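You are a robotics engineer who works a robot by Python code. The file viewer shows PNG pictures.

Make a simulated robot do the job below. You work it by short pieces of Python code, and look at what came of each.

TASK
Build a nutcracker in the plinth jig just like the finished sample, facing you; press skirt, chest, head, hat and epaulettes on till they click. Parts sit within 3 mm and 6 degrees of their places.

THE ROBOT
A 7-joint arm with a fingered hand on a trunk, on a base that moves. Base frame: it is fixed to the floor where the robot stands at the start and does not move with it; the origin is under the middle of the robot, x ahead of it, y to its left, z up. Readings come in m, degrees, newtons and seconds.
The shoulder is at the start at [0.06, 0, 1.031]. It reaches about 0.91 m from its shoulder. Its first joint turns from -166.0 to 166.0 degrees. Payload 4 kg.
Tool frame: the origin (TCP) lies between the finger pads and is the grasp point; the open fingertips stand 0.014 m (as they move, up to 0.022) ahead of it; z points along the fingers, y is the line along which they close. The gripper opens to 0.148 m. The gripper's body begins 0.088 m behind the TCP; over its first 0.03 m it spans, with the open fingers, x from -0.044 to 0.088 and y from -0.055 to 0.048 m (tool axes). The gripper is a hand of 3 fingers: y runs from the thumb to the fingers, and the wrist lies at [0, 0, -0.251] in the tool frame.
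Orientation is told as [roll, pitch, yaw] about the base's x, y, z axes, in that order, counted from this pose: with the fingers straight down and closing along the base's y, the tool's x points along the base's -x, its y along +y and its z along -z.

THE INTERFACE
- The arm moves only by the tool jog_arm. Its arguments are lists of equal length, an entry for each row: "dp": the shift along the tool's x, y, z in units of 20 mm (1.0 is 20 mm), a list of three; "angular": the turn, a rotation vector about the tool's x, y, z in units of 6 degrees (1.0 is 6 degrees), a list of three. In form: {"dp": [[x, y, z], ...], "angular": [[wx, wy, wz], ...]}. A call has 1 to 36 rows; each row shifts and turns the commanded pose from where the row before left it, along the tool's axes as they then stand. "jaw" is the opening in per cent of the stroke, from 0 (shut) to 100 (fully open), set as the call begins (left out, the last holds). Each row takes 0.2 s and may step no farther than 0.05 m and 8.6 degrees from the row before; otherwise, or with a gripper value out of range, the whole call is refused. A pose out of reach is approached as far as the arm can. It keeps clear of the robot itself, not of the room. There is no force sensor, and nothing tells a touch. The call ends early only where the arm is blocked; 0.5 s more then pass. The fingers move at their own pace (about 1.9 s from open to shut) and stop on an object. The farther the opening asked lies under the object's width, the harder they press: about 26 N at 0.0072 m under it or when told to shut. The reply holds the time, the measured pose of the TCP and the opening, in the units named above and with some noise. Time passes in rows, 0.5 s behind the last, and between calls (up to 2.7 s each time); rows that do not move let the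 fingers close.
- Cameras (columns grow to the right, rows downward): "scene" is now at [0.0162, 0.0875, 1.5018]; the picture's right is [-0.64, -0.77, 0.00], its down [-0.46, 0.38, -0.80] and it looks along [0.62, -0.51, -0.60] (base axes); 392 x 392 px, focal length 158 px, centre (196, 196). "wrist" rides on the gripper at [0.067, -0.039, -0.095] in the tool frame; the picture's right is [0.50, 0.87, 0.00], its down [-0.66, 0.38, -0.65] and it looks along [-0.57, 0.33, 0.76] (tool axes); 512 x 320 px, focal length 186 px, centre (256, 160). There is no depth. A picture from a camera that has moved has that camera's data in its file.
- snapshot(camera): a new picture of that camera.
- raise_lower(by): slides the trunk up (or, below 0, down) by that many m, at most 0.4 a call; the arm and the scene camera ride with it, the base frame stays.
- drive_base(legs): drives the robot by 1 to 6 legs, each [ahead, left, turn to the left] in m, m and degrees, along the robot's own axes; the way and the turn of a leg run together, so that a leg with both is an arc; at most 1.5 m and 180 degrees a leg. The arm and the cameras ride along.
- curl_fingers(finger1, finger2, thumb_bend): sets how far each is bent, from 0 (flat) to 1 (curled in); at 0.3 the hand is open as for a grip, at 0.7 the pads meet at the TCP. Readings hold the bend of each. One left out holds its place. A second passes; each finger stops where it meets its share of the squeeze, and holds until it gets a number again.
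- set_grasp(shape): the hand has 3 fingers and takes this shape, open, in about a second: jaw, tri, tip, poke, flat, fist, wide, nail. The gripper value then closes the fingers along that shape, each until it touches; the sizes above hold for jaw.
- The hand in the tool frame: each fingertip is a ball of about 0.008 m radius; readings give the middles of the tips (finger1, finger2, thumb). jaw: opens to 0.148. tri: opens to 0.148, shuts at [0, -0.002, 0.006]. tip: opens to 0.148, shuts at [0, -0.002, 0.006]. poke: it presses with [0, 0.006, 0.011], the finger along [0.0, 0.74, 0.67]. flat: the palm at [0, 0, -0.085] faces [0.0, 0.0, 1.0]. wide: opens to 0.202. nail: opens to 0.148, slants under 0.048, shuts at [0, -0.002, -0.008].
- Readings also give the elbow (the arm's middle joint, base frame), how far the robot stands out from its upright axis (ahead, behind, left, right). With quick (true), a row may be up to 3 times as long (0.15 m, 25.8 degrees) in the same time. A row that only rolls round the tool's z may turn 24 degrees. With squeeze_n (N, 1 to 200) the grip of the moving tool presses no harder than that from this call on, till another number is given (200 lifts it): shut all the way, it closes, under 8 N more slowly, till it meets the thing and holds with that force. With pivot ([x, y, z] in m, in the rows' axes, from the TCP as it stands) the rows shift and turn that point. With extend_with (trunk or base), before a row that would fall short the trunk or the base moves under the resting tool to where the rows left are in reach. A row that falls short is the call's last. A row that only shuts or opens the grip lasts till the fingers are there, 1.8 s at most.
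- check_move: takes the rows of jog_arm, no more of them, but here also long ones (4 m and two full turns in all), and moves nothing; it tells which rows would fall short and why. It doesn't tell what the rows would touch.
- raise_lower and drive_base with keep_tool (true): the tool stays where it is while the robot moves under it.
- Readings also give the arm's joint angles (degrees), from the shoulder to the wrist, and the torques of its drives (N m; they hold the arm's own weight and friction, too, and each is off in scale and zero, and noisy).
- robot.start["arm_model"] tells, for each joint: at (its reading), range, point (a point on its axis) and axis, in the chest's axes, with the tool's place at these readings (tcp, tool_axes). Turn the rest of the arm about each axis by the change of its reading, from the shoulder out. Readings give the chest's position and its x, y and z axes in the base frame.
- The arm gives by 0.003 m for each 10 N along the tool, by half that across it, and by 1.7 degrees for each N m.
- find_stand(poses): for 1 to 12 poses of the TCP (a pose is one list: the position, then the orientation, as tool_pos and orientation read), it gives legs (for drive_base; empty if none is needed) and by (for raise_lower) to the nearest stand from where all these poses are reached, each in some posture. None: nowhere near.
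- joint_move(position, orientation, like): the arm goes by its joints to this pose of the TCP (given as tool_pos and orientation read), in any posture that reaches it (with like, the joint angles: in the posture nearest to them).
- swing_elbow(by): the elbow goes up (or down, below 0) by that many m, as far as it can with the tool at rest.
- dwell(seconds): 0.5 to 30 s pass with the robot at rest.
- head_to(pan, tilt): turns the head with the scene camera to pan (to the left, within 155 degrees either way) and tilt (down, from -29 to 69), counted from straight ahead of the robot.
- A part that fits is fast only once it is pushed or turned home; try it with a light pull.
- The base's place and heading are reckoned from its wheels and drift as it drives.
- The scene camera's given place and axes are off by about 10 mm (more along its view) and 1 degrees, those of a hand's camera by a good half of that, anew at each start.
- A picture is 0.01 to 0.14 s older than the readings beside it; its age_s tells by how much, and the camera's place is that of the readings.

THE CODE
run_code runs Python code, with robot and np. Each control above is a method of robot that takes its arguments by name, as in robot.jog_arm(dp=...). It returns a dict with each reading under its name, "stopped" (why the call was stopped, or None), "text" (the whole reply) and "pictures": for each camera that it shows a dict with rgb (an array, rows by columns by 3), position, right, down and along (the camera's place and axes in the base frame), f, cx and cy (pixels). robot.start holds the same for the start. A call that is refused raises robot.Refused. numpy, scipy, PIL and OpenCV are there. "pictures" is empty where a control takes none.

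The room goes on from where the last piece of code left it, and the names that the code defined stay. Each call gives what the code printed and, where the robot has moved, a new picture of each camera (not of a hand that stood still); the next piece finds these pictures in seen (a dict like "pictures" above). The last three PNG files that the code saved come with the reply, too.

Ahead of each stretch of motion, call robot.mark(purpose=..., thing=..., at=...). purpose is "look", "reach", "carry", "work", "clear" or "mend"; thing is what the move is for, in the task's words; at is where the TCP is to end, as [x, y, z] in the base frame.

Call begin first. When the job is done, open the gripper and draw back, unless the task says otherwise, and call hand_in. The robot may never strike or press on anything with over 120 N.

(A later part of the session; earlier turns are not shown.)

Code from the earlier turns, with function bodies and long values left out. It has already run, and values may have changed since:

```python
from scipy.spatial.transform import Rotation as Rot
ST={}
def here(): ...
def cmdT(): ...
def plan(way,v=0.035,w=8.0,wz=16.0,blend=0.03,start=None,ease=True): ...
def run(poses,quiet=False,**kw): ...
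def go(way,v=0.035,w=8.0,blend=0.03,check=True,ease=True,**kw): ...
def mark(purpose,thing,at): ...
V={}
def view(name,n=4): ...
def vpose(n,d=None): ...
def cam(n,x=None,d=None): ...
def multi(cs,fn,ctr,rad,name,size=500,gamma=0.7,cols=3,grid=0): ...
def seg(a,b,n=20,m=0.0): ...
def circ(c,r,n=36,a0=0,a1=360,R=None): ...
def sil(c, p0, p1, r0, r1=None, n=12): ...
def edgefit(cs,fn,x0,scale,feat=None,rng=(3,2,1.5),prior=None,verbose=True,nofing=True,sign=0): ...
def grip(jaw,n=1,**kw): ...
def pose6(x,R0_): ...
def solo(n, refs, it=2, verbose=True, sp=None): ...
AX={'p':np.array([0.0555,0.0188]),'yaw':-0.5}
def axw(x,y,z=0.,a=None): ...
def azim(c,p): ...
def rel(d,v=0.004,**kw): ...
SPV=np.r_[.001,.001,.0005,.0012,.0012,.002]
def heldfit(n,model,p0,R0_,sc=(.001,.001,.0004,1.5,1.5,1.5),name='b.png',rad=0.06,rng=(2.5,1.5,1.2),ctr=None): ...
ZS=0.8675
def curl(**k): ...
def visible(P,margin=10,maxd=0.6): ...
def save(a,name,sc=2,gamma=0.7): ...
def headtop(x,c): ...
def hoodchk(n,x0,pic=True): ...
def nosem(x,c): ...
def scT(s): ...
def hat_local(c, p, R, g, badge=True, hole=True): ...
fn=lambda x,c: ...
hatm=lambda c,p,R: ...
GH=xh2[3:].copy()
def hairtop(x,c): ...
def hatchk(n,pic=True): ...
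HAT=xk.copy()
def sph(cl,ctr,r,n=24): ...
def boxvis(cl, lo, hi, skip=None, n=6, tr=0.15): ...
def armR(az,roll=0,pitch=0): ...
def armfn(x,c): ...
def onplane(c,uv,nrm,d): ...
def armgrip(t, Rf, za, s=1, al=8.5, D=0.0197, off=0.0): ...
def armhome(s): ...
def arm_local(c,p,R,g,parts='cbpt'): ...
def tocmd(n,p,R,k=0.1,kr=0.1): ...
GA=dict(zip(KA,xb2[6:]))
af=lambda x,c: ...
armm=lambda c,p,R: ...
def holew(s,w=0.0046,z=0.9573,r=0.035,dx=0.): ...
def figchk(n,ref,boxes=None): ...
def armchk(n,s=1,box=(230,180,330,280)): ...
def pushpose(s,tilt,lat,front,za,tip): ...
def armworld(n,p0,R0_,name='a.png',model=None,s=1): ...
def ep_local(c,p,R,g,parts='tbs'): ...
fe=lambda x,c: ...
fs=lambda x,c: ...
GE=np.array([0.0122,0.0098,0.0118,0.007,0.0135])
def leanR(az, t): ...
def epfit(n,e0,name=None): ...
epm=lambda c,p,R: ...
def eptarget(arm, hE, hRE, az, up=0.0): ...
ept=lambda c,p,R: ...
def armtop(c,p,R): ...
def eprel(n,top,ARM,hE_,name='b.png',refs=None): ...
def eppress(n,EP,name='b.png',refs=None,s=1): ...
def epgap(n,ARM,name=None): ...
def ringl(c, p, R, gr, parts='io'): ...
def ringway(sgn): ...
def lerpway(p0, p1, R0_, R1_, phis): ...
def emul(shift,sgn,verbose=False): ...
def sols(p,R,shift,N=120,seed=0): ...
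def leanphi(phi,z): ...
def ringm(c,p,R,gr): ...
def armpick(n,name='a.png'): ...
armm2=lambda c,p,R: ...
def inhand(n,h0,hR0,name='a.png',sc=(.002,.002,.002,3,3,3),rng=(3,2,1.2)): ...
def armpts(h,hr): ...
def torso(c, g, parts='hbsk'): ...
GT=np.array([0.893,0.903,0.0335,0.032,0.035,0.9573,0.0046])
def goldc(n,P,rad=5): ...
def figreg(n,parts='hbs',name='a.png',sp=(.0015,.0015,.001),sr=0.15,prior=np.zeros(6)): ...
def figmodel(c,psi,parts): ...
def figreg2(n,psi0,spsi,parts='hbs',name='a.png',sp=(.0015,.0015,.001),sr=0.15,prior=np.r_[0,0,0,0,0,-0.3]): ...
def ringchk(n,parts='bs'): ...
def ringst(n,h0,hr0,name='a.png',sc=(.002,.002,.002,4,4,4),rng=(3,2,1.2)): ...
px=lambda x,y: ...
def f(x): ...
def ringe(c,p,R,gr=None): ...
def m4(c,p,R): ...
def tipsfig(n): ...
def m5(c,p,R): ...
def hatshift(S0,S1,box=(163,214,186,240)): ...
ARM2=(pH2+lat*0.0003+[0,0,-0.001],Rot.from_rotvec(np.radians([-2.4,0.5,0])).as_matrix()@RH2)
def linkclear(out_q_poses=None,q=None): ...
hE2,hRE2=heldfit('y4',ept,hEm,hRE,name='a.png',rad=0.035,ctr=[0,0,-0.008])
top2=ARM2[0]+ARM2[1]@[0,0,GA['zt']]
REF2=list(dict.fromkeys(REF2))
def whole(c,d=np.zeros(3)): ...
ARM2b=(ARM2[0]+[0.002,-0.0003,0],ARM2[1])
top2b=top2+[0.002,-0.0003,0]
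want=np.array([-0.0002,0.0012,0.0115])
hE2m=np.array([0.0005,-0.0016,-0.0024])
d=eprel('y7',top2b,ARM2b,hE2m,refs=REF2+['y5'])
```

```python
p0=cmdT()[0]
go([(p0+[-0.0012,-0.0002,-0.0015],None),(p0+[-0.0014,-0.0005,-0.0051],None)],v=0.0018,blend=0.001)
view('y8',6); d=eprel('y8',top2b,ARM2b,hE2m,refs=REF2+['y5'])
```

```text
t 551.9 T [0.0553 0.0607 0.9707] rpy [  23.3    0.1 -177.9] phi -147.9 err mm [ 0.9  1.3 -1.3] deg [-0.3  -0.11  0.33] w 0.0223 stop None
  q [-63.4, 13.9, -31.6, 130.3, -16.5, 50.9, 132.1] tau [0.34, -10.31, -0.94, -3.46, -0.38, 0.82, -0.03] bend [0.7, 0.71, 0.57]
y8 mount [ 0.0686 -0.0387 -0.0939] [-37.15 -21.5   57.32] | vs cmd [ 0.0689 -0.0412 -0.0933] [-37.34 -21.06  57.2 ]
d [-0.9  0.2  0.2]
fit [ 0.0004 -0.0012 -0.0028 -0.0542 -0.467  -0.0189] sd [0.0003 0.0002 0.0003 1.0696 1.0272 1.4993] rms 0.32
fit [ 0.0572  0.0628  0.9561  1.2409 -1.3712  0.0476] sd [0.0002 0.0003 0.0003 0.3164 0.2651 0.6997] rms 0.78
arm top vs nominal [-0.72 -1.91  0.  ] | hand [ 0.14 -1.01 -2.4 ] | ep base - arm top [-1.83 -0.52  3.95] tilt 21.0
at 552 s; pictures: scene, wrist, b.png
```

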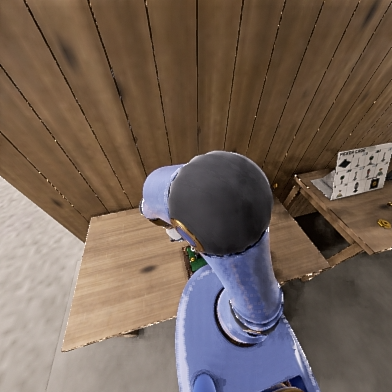

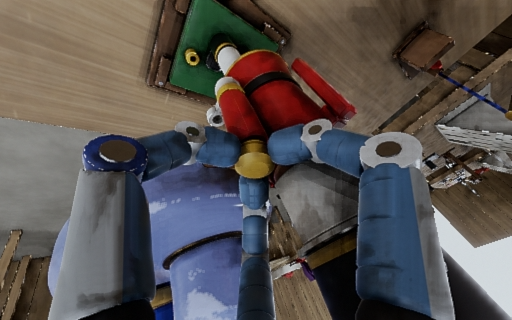

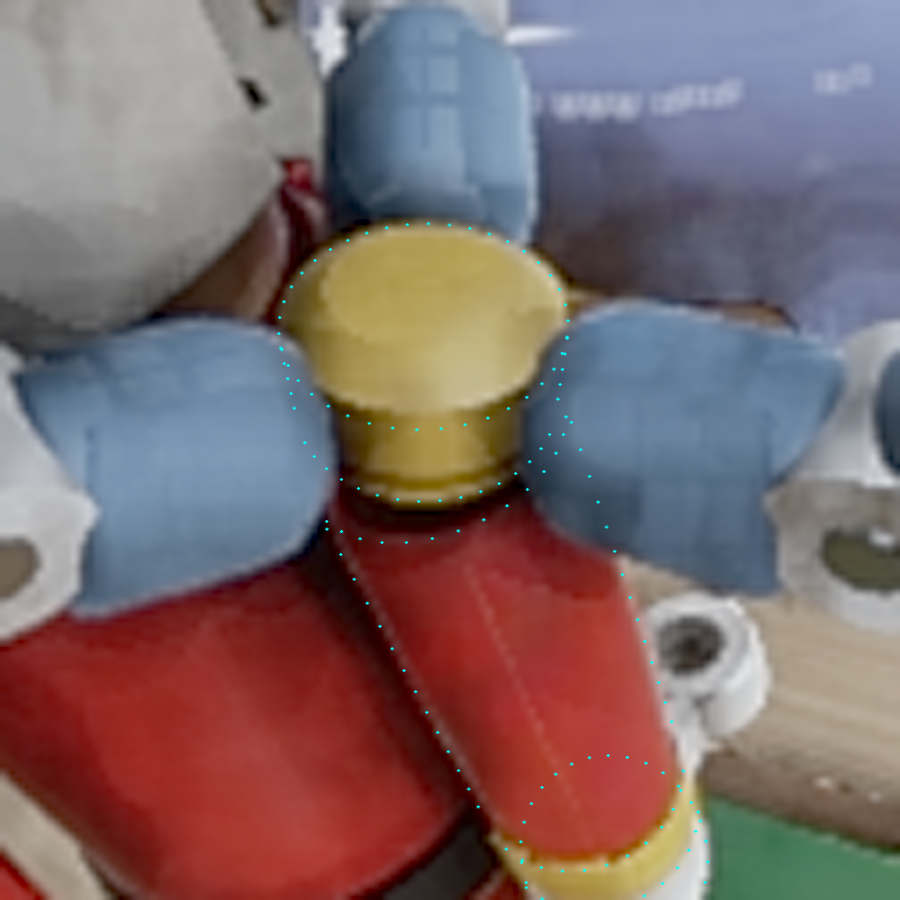

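```python
hh,hhR=heldfit('y8',ept,hE2m,hRE2,sc=(.001,.001,.001,6,6,1),name='a.png',rad=0.035,ctr=[0,0,-0.008],rng=(4,2.5,1.2)); print(hh,hhR[:,2])
rel([0.0013,0,0.0035],v=0.003)
view('y9',8)
hh,hhR=heldfit('y9',ept,hh,hhR,sc=(.001,.001,.001,6,6,1),name='a.png',rad=0.035,ctr=[0,0,-0.008],rng=(4,2.5,1.2)); print(hh,hhR[:,2],ST['r']['fingertips'])
hRE=hhR; d=eprel('y9',top2b,ARM2b,hh,refs=REF2+['y5'])
```

```text
fit [ 0.0015 -0.0017 -0.0041  2.9793  3.3531  0.0013] sd [0.0004 0.0003 0.0005 0.6836 0.729  0.9999] rms 0.52
[ 0.0015 -0.0017 -0.0041] [-0.0847  0.0922 -0.9921]
t 552.7 T [0.0583 0.0602 0.9725] rpy [  23.3    0.1 -177.9] phi -147.9 err mm [ 2.5  0.8 -3. ] deg [-0.3  -0.11  0.33] w 0.0222 stop None
  q [-63.4, 13.6, -31.6, 129.9, -16.6, 51.6, 131.9] tau [-0.17, -11.93, -0.76, -5.01, -0.4, 0.5, -0.05] bend [0.7, 0.71, 0.57]
y9 mount [ 0.0671 -0.038  -0.0958] [-36.95 -21.4   57.31] | vs cmd [ 0.0691 -0.0407 -0.0934] [-37.14 -20.97  57.19]
fit [ 0.0022 -0.0021 -0.0044 -3.4748  0.662   0.0078] sd [0.0004 0.0002 0.0004 0.6932 0.6255 0.9998] rms 0.4
[ 0.0022 -0.0021 -0.0044] [-0.0962  0.0319 -0.9948] [[0.0164, 0.0075, -0.0093], [-0.0156, 0.0078, -0.007], [0.0001, -0.0186, -0.0089]]
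d [-2.1  0.4  0.7]
fit [ 0.0024 -0.0021 -0.0046 -0.1401  0.1935  0.0184] sd [0.0003 0.0002 0.0003 0.6194 0.5268 1.4934] rms 0.36
fit [ 0.0573  0.0632  0.9562  0.7086 -1.0467  0.0367] sd [0.0002 0.0003 0.0003 0.3155 0.2807 0.6996] rms 0.72
arm top vs nominal [-0.54 -1.38  0.  ] | hand [ 2.28 -2.08 -4.44] | ep base - arm top [1.21 0.66 8.61] tilt 22.3
at 553 s; pictures: scene, wrist, a.png, b.png
```

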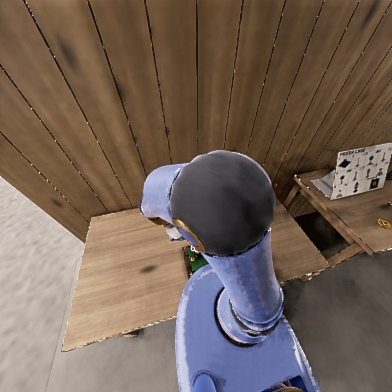

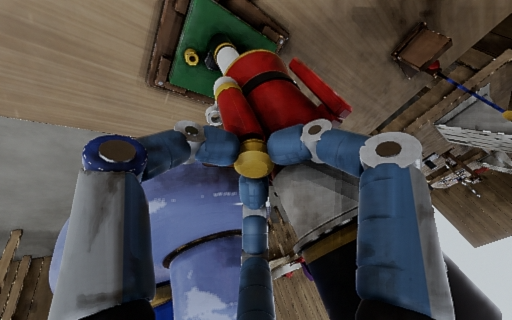

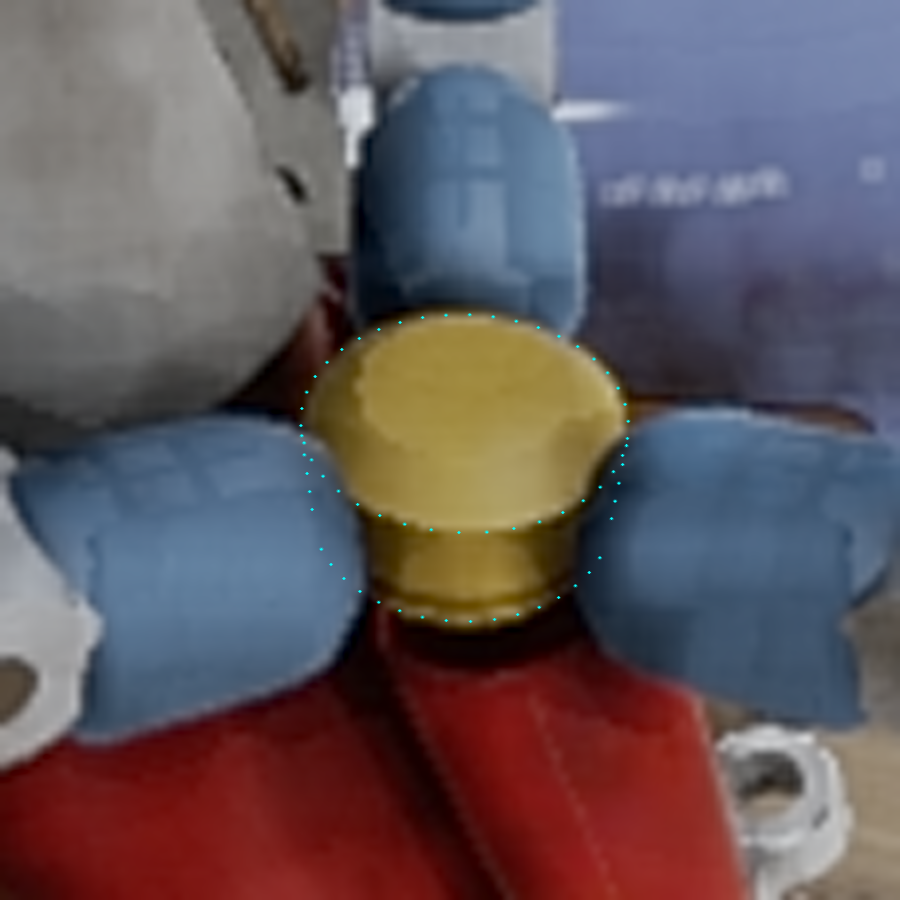

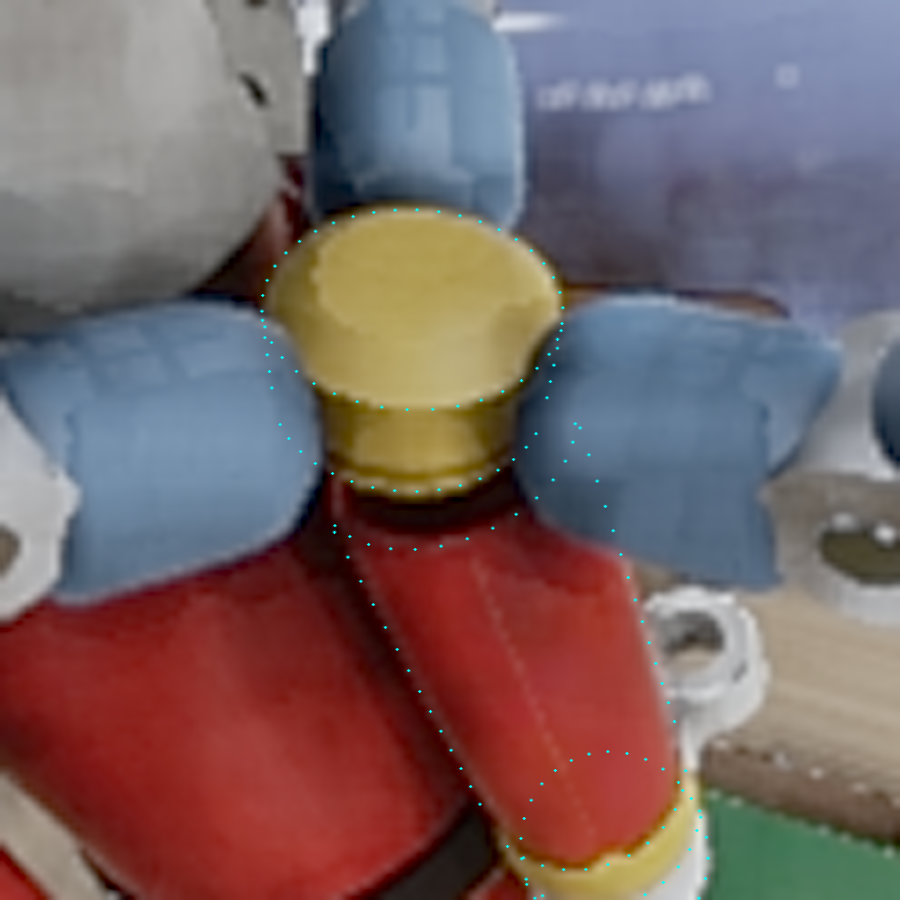

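```python
hE2n=np.array([0.0012,-0.0015,-0.003])
rel([0,0,-0.0027],v=0.0015)
view('y10',8); d=eprel('y10',top2b,ARM2b,hE2n,refs=REF2+['y5'])
save(np.hstack([V[n]['rgb'][130:200,220:290] for n in ('y7','y8','y9','y10')]),'a.png',6,0.55)
```

```text
t 553.8 T [0.0578 0.0596 0.97  ] rpy [  23.3    0.1 -177.9] phi -147.9 err mm [ 2.   0.3 -2.8] deg [-0.3  -0.11  0.33] w 0.0223 stop None
  q [-63.2, 14.1, -31.5, 130.1, -16.5, 51.0, 131.9] tau [0.07, -11.42, -0.74, -4.34, -0.33, 0.34, -0.01] bend [0.71, 0.71, 0.57]
y10 mount [ 0.0678 -0.0393 -0.0955] [-37.21 -21.44  57.35] | vs cmd [ 0.0693 -0.0414 -0.093 ] [-37.4  -21.01  57.24]
d [-1.8  0.5  0.4]
fit [ 0.0012 -0.0017 -0.0034 -0.5394 -0.354   0.0414] sd [0.0003 0.0002 0.0003 0.6193 0.5218 1.4943] rms 0.47
fit [ 0.0572  0.0627  0.9562  1.1057 -1.2208  0.0405] sd [0.0002 0.0003 0.0003 0.3265 0.2769 0.6997] rms 0.72
arm top vs nominal [-0.72 -1.97  0.  ] | hand [ 0.93 -1.52 -3.  ] | ep base - arm top [0.11 0.14 4.4 ] tilt 22.6
at 554 s; pictures: scene, wrist, b.png, a.png
```

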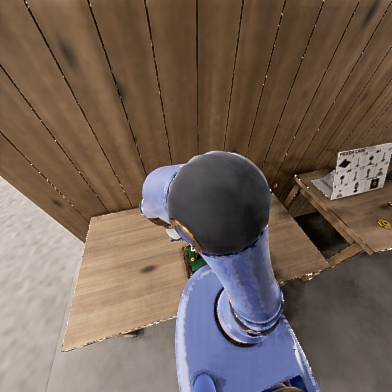

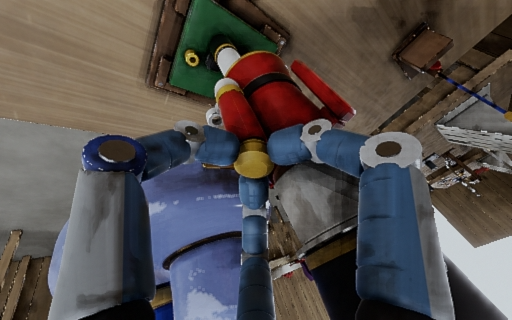

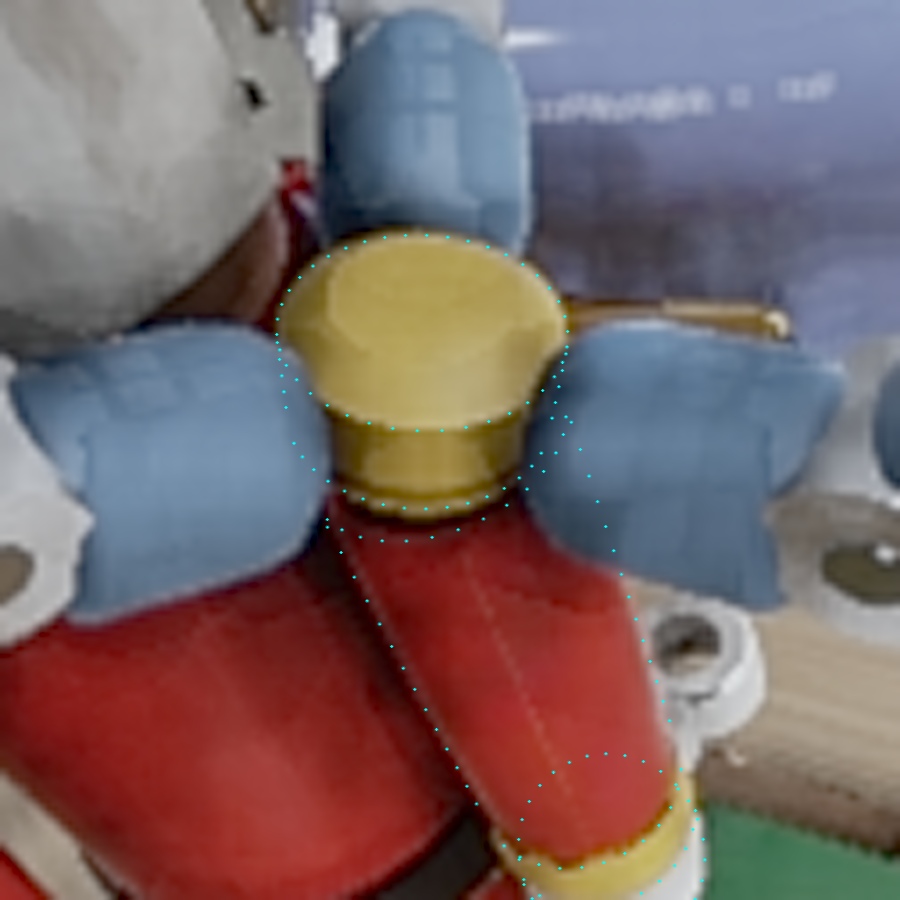

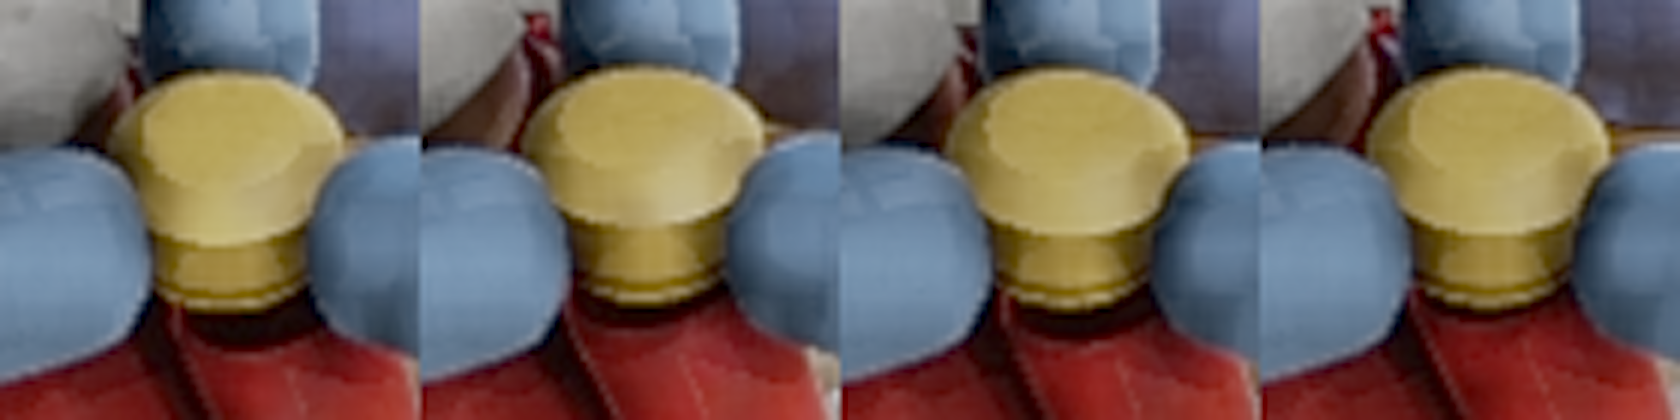

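```python
mark('clear','epaulette',here()[0])
grip(21,n=2)
view('y11',6); solo('y11',REF2+['y5'],sp=SPV*3,verbose=False)
c=cam('y11'); t2_=top2b+[-0.0006,-0.0016,0]
x=edgefit([c],lambda x,c:ep_local(c,*pose6(x,np.eye(3)),GE,'tbs'),np.r_[t2_+[0,0,0.001],0,0,0],(.0004,.0004,.003,8,8,1),rng=(3.5,2,1.2)); pe,Re=pose6(x,np.eye(3))
print((pe-t2_)*1e3,np.degrees(np.arccos(Re[2,2])),Re[:,2])
ARM2c=(ARM2b[0]+[-0.0004,-0.0018,0],Rot.from_rotvec(np.radians([1,-1,0])).as_matrix()@ARM2[1])
multi([c],lambda c:ep_local(c,pe,Re,GE,'tbs')+arm_local(c,*ARM2c,GA,'cb'),top2b,0.04,'b.png',size=900,gamma=0.55)
```

```text
t 555.2 T [0.0577 0.0595 0.97  ] rpy [  23.3    0.1 -177.9] phi -147.9 err mm [ 1.9  0.1 -2.8] deg [-0.3  -0.11  0.33] w 0.0307 stop None
  q [-63.2, 14.1, -31.5, 130.1, -16.5, 50.9, 131.9] tau [-0.11, -11.52, -0.7, -4.73, -0.31, 0.4, -0.03] bend [0.67, 0.66, 0.55]
  tips [[0.0194, 0.0105, -0.0075], [-0.0214, 0.0115, -0.007], [-0.0002, -0.0242, -0.0082]]
y11 mount [ 0.0678 -0.0392 -0.0957] [-37.16 -21.44  57.36] | vs cmd [ 0.0692 -0.0412 -0.0932] [-37.35 -21.01  57.24]
fit [ 0.0576  0.0638  0.9695 -2.2236 -0.6088 -0.0115] sd [0.0002 0.0002 0.0002 0.4791 0.5391 0.9989] rms 0.69
[0.4772 0.5287 1.1499] 2.305400949569142 [-0.0106  0.0388  0.9992]
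at 555 s; pictures: scene, wrist, b.png
```

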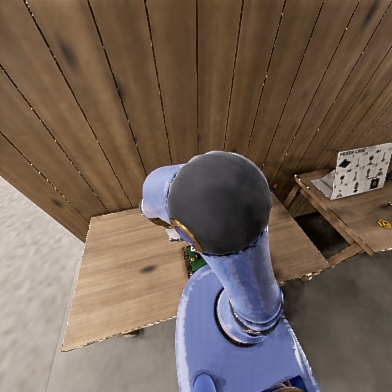

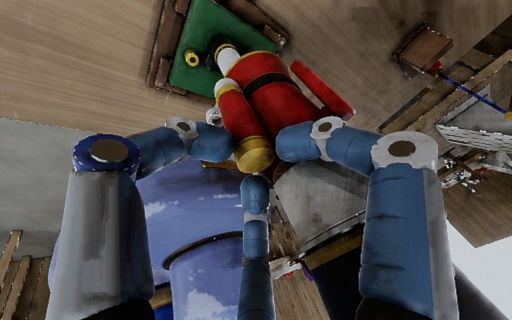

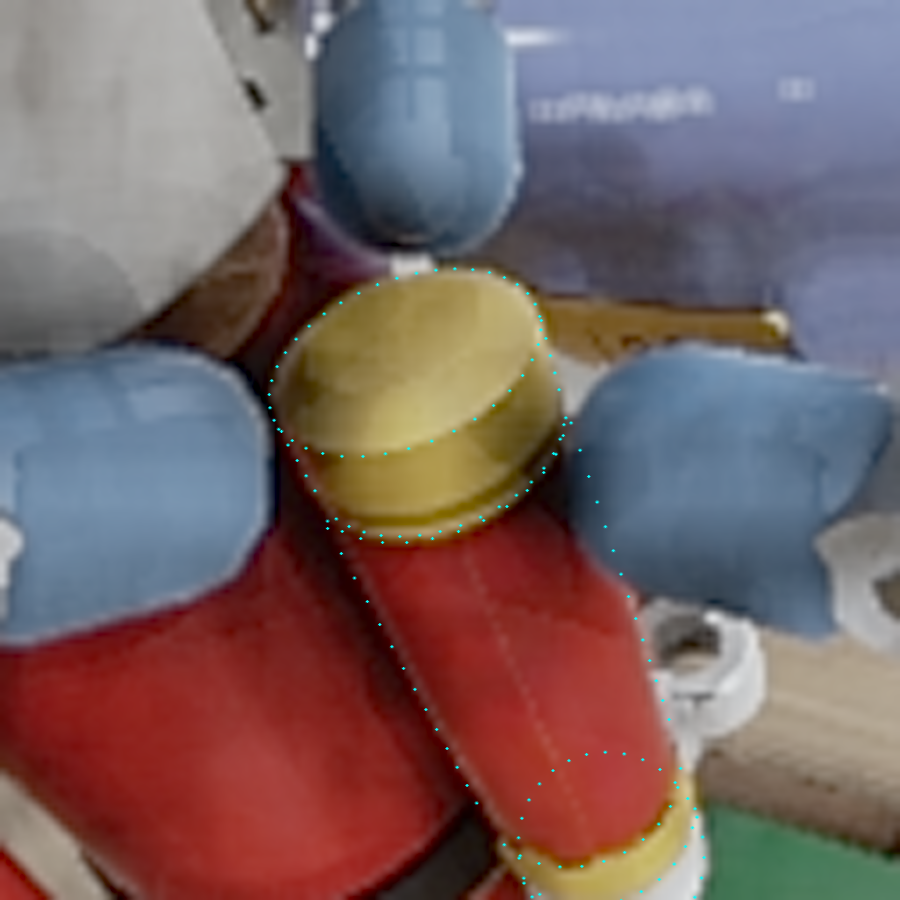

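```python
EP2=t2_+[0.0003,0.0003,0.0005]
pt,Rt=vpose('y11'); mid=np.array([0,0.004,0.0056])
q=EP2+[0,0.001,0.0205+0.009]-Rt@mid
mark('reach','epaulette',q)
rel(q-pt,v=0.012,squeeze_n=60)
curl(finger1=0.70,finger2=0.70,thumb_bend=0.55)
ARM2=ARM2c
view('y12',6); W=eppress('y12',EP2,refs=REF2+['y5'],s=-1)
pt,Rt=vpose('y12'); print('final mid tip rel',(pt+Rt@mid-EP2)*1e3)
```

```text
t 556.6 T [0.061  0.07   1.0032] rpy [  23.2    0.  -178. ] phi -148.0 err mm [ 4.3  0.5 -0.9] deg [-0.2  -0.01  0.23] w 0.0309 stop None
  q [-64.3, 10.6, -31.2, 126.5, -16.9, 57.9, 132.0] tau [-0.16, -10.26, -0.6, -5.39, -0.27, 0.5, -0.05] bend [0.67, 0.66, 0.55]
t 557.8 T [0.061  0.0698 1.0029] rpy [  23.3    0.  -178.1] phi -148.1 err mm [ 4.2  0.4 -1.2] deg [-0.3  -0.01  0.13] w 0.0126 stop None
  q [-64.3, 10.7, -31.2, 126.5, -16.9, 57.8, 132.0] tau [-0.12, -11.06, -0.56, -5.2, -0.33, 0.34, -0.03] bend [0.73, 0.73, 0.56]
  tips [[0.0066, 0.0011, -0.0006], [-0.0059, 0.0015, 0.0], [-0.0001, -0.0245, -0.0032]] R [ 6.7  6.1 24.5]
y12 mount [ 0.0674 -0.0397 -0.0953] [-36.98 -21.3   57.3 ] | vs cmd [ 0.0715 -0.041  -0.0941] [-37.24 -21.07  57.28]
d [-1.6  0.4 -0.1]
tips rel ep base [[8.8, 6.6, 34.9], [-3.7, 5.6, 34.5], [1.3, 30.9, 27.1]] cmd [-2.8 -1.3  1.4]
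final mid tip rel [ 2.3291  1.2499 30.3024]
at 558 s; pictures: scene, wrist, b.png
```

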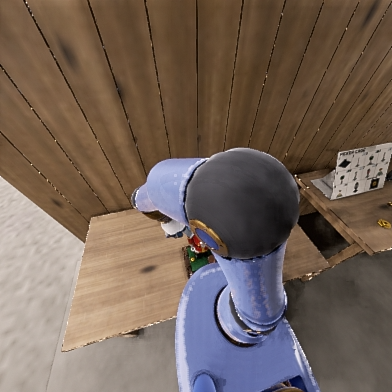

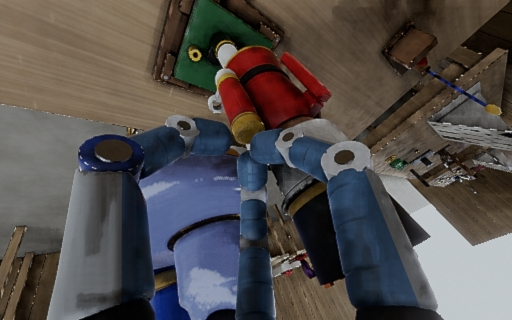

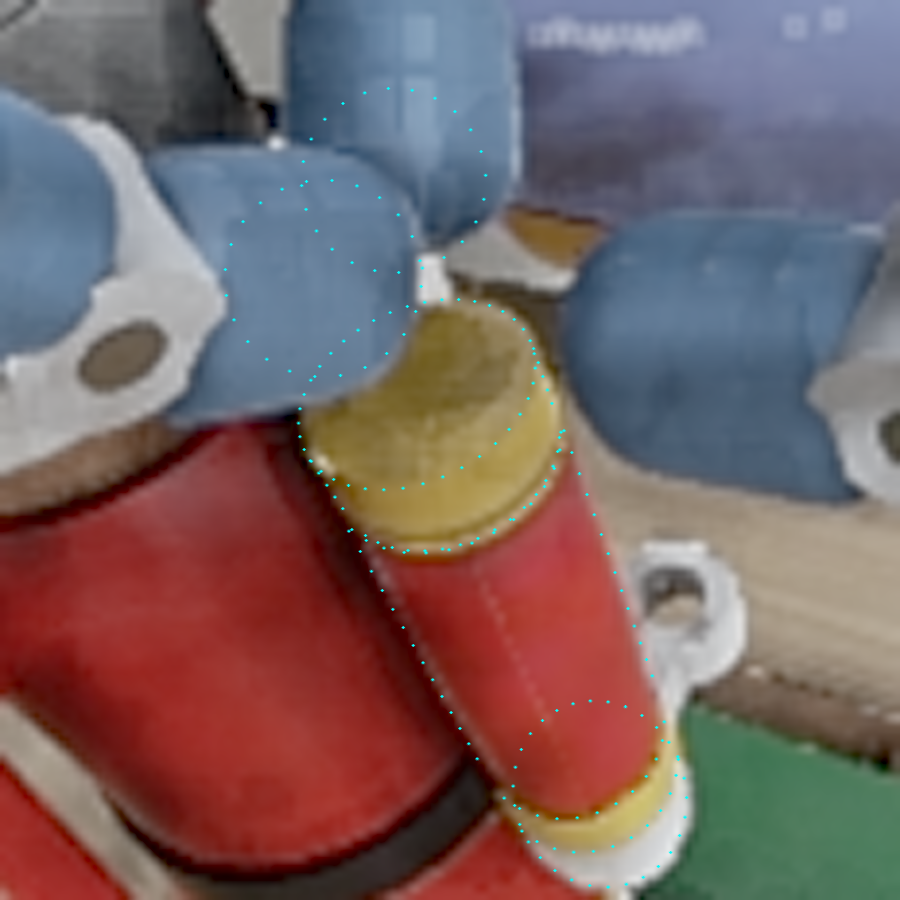

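```python
p0=cmdT()[0]
mark('work','epaulette',pt+[-0.002,-0.003,-0.011])
dxy=np.array([-0.002,-0.003,0])
ps=plan([(p0+dxy+[0,0,-0.005],None),(p0+dxy+[0,0,-0.009],None)],v=0.003,blend=0.002)
ps+=plan([(p0+dxy+[0,0,-0.0175],None)],v=0.002,start=ps[-1],ease=False)
run(ps)
view('y13',2); W=eppress('y13',EP2,name='a.png',refs=REF2+['y5'],s=-1)
mark('clear','epaulette',here()[0]+[0,0.008,0.014])
go([(cmdT()[0]+[0,0,0.009],None),(cmdT()[0]+[0.001,0.008,0.021],None)],v=0.005,blend=0.003)
view('y14',6); W=eppress('y14',EP2,refs=REF2+['y5'],s=-1)
ARM2g=(ARM2[0]-[0.001,0.0005,0],ARM2[1])
for n in ('y11','y12','y14'): print(n,np.round(epgap(n,ARM2g)*[1e3,1e3,1e3,1,1,1,1e3],2))
```

```text
t 560.1 T [0.0555 0.068  0.9902] rpy [  23.4    0.1 -178.1] phi -148.1 err mm [0.8 1.6 3.6] deg [-0.4  -0.11  0.13] w 0.0264 stop None
  q [-64.1, 11.8, -30.9, 128.0, -16.9, 55.5, 132.5] tau [0.49, -4.24, -0.56, -0.52, 0.82, -1.6, -0.05] bend [0.69, 0.7, 0.55]
y13 mount [ 0.0686 -0.0397 -0.0972] [-36.98 -21.3   57.27] | vs cmd [ 0.0691 -0.0405 -0.101 ] [-37.28 -20.96  57.33]
d [-0.4  0.1  0.2]
tips rel ep base [[6.7, -1.0, 18.6], [-8.4, -1.2, 18.3], [-2.6, 36.1, 2.3]] cmd [-1.2 -2.5 -4.6]
t 561.7 T [0.0572 0.0743 1.0042] rpy [  23.3    0.  -178.1] phi -148.1 err mm [ 1.4 -0.2 -3.4] deg [-0.3  -0.01  0.13] w 0.0258 stop None
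  q [-64.6, 10.3, -30.5, 126.4, -16.9, 58.6, 132.8] tau [-0.23, -10.28, -0.48, -5.33, -0.32, 0.41, -0.02] bend [0.7, 0.69, 0.55]
y14 mount [ 0.068  -0.0395 -0.0959] [-36.9  -21.35  57.31] | vs cmd [ 0.0693 -0.0413 -0.0925] [-37.16 -21.12  57.28]
d [-0.8 -0.1  0.5]
tips rel ep base [[6.2, 4.8, 32.3], [-7.9, 4.8, 31.2], [-1.8, 42.0, 16.1]] cmd [-1.1 -0.3  2.7]
fit [ 0.0568  0.0626  0.9562  0.4109 -0.7441  0.0211 -0.0009] sd [0.0003 0.0003 0.0005 0.2941 0.2647 0.9997 0.0005] rms 0.62
y11 [ 56.81  62.63 956.23   0.41  -0.74   0.02  -0.89]
fit [ 0.0568  0.0624  0.956   0.6917 -0.6355  0.0208 -0.0016] sd [0.0003 0.0003 0.0006 0.331  0.2855 0.9998 0.0006] rms 0.57
y12 [ 56.84  62.45 955.97   0.69  -0.64   0.02  -1.61]
fit [ 0.0568  0.0625  0.9559  0.6984 -0.8213  0.0289 -0.0038] sd [0.0003 0.0003 0.0006 0.3415 0.2998 0.9997 0.0006] rms 0.6
y14 [ 56.84  62.53 955.92   0.7   -0.82   0.03  -3.77]
at 562 s; pictures: scene, wrist, a.png, b.png
```

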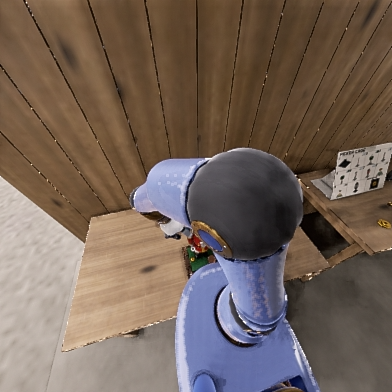

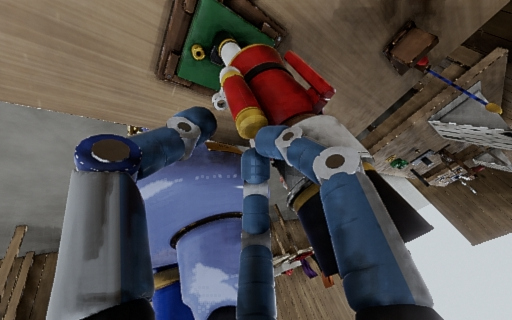

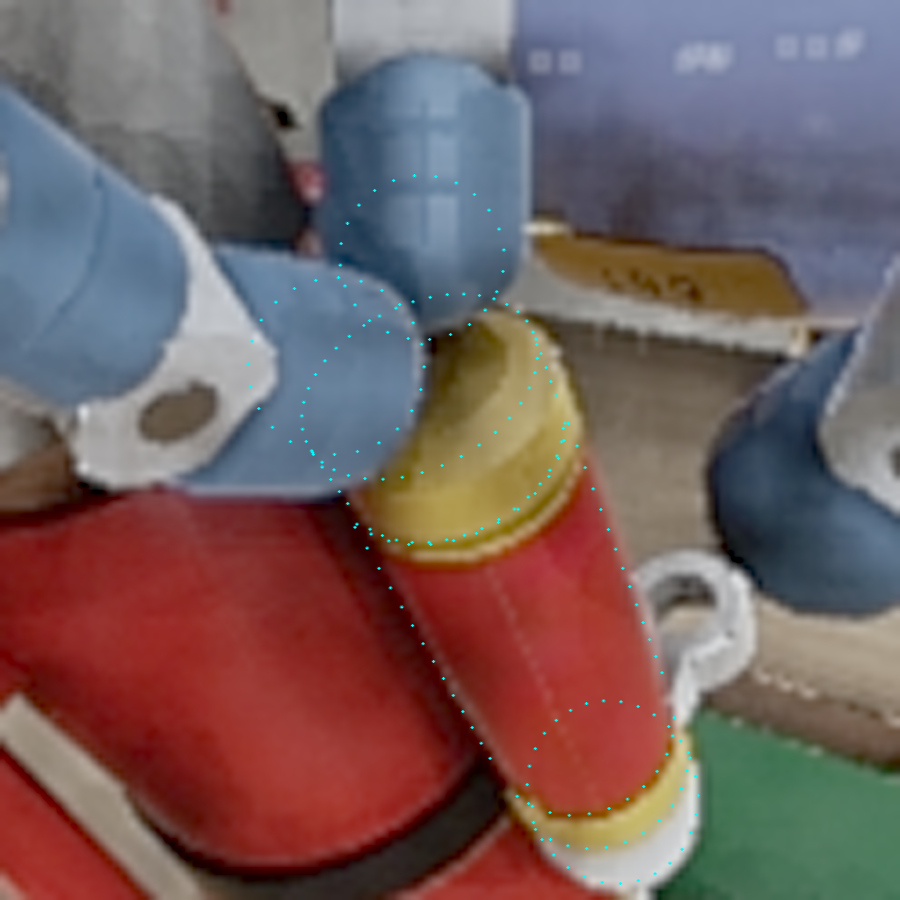

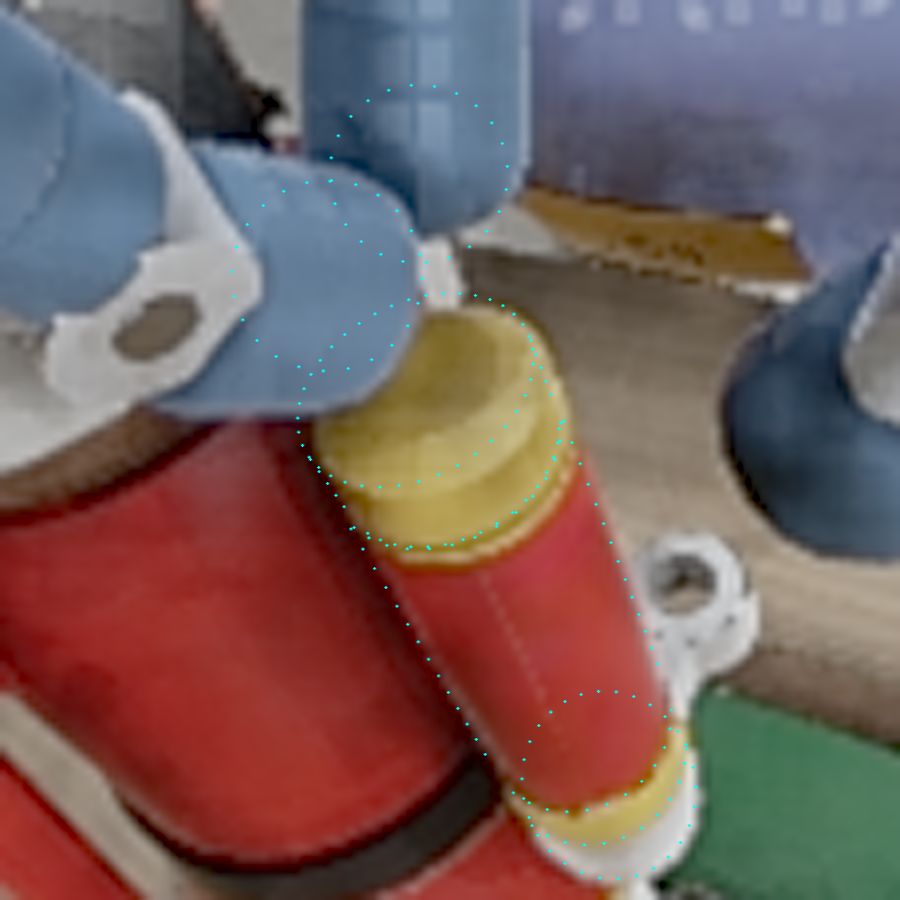

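```python
print(visible([0.235,-0.394,0.79])[:16]); print(visible([0.235,-0.46,0.97],maxd=0.7)[:16])
multi(['h1','h2','j0','j2','j5','s0'],None,[0.235,-0.394,0.785],0.045,'a.png',size=500,gamma=0.55)
vs=[n for _,n in visible([0.235,-0.46,0.97],maxd=0.7)[:5]]+['y5']
multi(vs,None,[0.235,-0.46,0.92],0.13,'b.png',size=500,gamma=0.55); print(vs)
```

```text
[(0.156, 'j5'), (0.158, 'j6'), (0.159, 'j3'), (0.159, 'j4'), (0.177, 'j7'), (0.181, 'j2'), (0.205, 'j0'), (0.205, 'j1'), (0.243, 'h1'), (0.243, 'h2'), (0.274, 'h0'), (0.28, 'i0'), (0.356, 's0'), (0.361, 'i5'), (0.361, 'i8'), (0.363, 'i6')]
[(0.31, 'r8'), (0.311, 'r9'), (0.344, 'a1'), (0.46, 'j11'), (0.466, 'a0'), (0.468, 'j10'), (0.483, 'j9'), (0.506, 'j12'), (0.517, 'j8'), (0.658, 'k0')]
['r8', 'r9', 'a1', 'j11', 'a0', 'y5']
at 562 s; pictures: a.png, b.png
```

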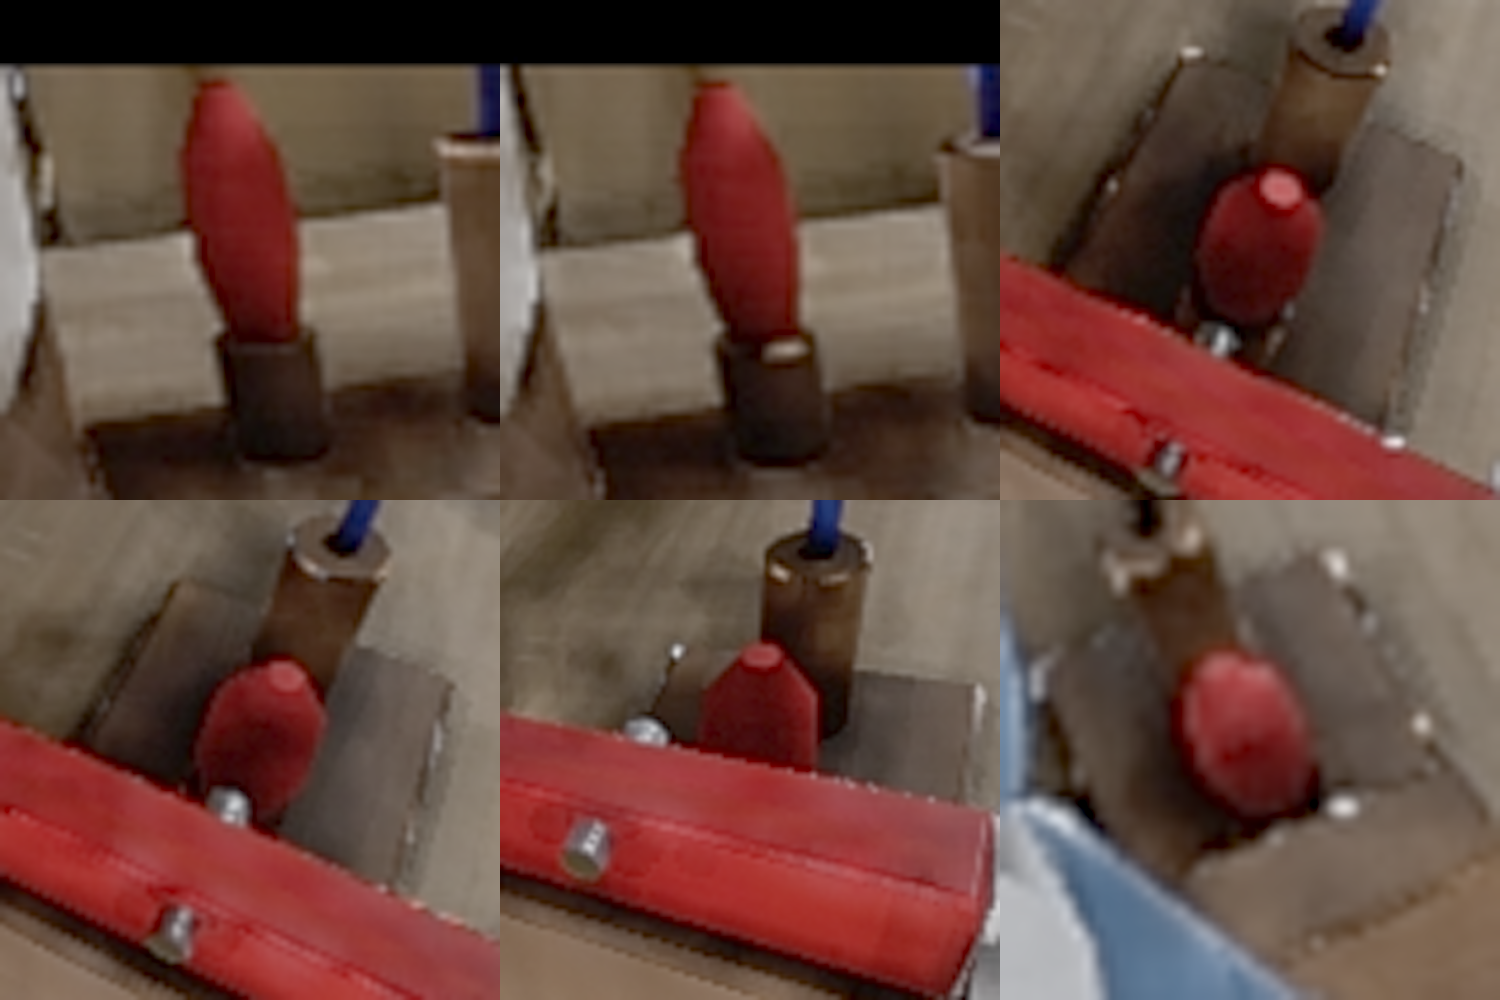

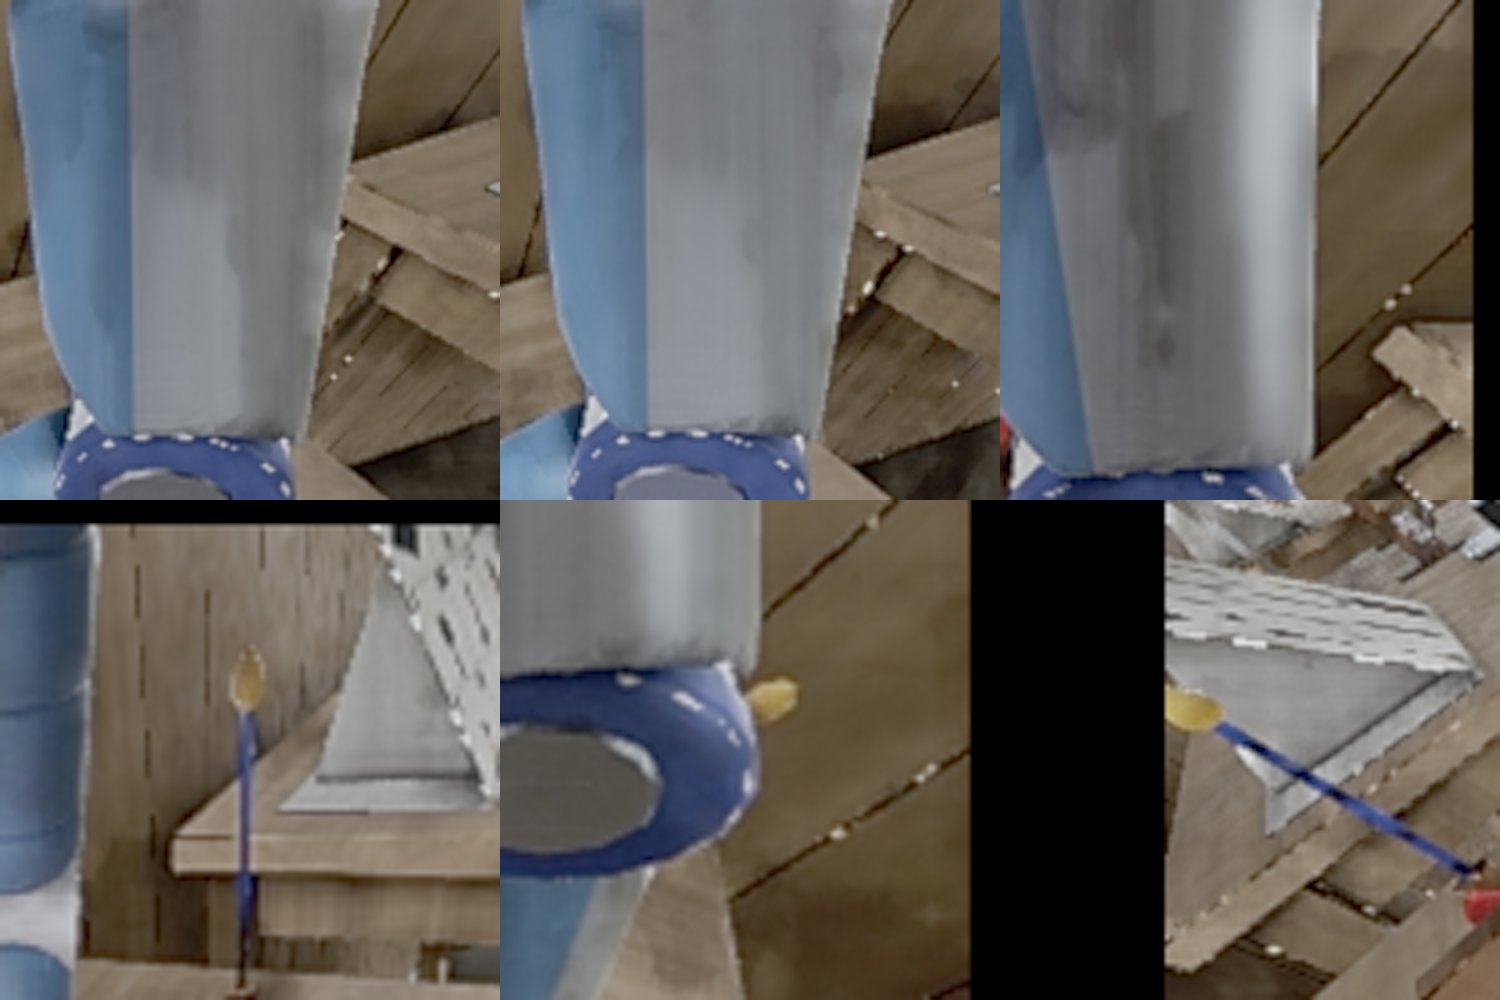

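```python
def revol(c,p,R,prof,topcirc=True,n=5):
    cl={'position':R.T@(c['position']-p)}; out=[]
    for (z0,r0),(z1,r1) in zip(prof[:-1],prof[1:]):
        # outline of a cone seen from cl
        P=cl['position']; D=np.hypot(P[0],P[1]); k=(r1-r0)/(z1-z0); ca=(r0+k*(P[2]-z0))/D
        if abs(ca)>=0.97: ca=np.sign(ca)*0.97
        a0=np.arctan2(P[1],P[0]); da=np.arccos(ca)
        for s in (1,-1):
            u=np.array([np.cos(a0+s*da),np.sin(a0+s*da),0]); out.append(seg(u*r0+[0,0,z0],u*r1+[0,0,z1],n))
    if topcirc: out.append(circ([0,0,prof[-1][0]],prof[-1][1],12,0,330))
    return [q@R.T+p for q in out]
def plume_w(x,c):
    prof=[(0,x[3]),(x[4],x[5]),(x[6],x[7]),(x[8],x[9])]; a=azim(c,x[:2])
    return revol(c,np.r_[x[:3]],np.eye(3),prof)+[circ(x[:3],x[10],12,a-70,a+70)]+sil(c,x[:3]-[0,0,0.017],x[:3]-[0,0,0.002],x[10],n=5)
x0=np.r_[0.2355,-0.3935,0.769,0.0055,0.016,0.0088,0.028,0.0085,0.044,0.003,0.0085]
vs=['h1','h2','h0','j0','j2','s0']
xp=edgefit(vs,plume_w,x0,[.002,.002,.002,.001,.003,.001,.003,.001,.002,.001,.001],rng=(4,3,2,1.2))
multi(vs,lambda c:plume_w(xp,c),[0.235,-0.394,0.785],0.04,'a.png',size=500,gamma=0.55)
def staff_w(x,c):
    p=np.r_[x[:2],0.79]; R=Rot.from_rotvec(np.radians([x[2],x[3],0])).as_matrix(); z0=x[4]-0.79; z1=x[5]-0.79
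    return sil(c,p+R@[0,0,0.006],p+R@[0,0,z0-0.003],x[6],n=30)+revol(c,p,R,[(z0,0.004),(z0+(z1-z0)*0.35,x[7]),(z0+(z1-z0)*0.65,x[7]*0.9),(z1,0.0025)],False,4)
vs=['j11','j10','j0','j2','j5','s0','y5','y12','h1']
xs=edgefit(vs,staff_w,np.r_[0.235,-0.461,0,0,0.94,0.975,0.003,0.008],[.002,.002,2,2,.004,.004,.0005,.001],rng=(4,3,2,1.2))
multi(vs,lambda c:staff_w(xs,c),[0.235,-0.46,0.88],0.11,'b.png',size=450,gamma=0.55)
```

```text
fit [ 0.234  -0.3936  0.7709  0.0071  0.0151  0.0096  0.0274  0.0088  0.0408  0.0003  0.0096] sd [0.0001 0.0001 0.0002 0.0002 0.0011 0.0001 0.0004 0.0001 0.0004 0.0002 0.0001] rms 0.55
fit [ 0.2345 -0.4504 -3.3983 -1.6195  0.943   0.97    0.0021  0.0076] sd [0.0003 0.0011 0.4712 0.1177 0.0006 0.0005 0.0001 0.0002] rms 0.4
at 562 s; pictures: a.png, b.png
```

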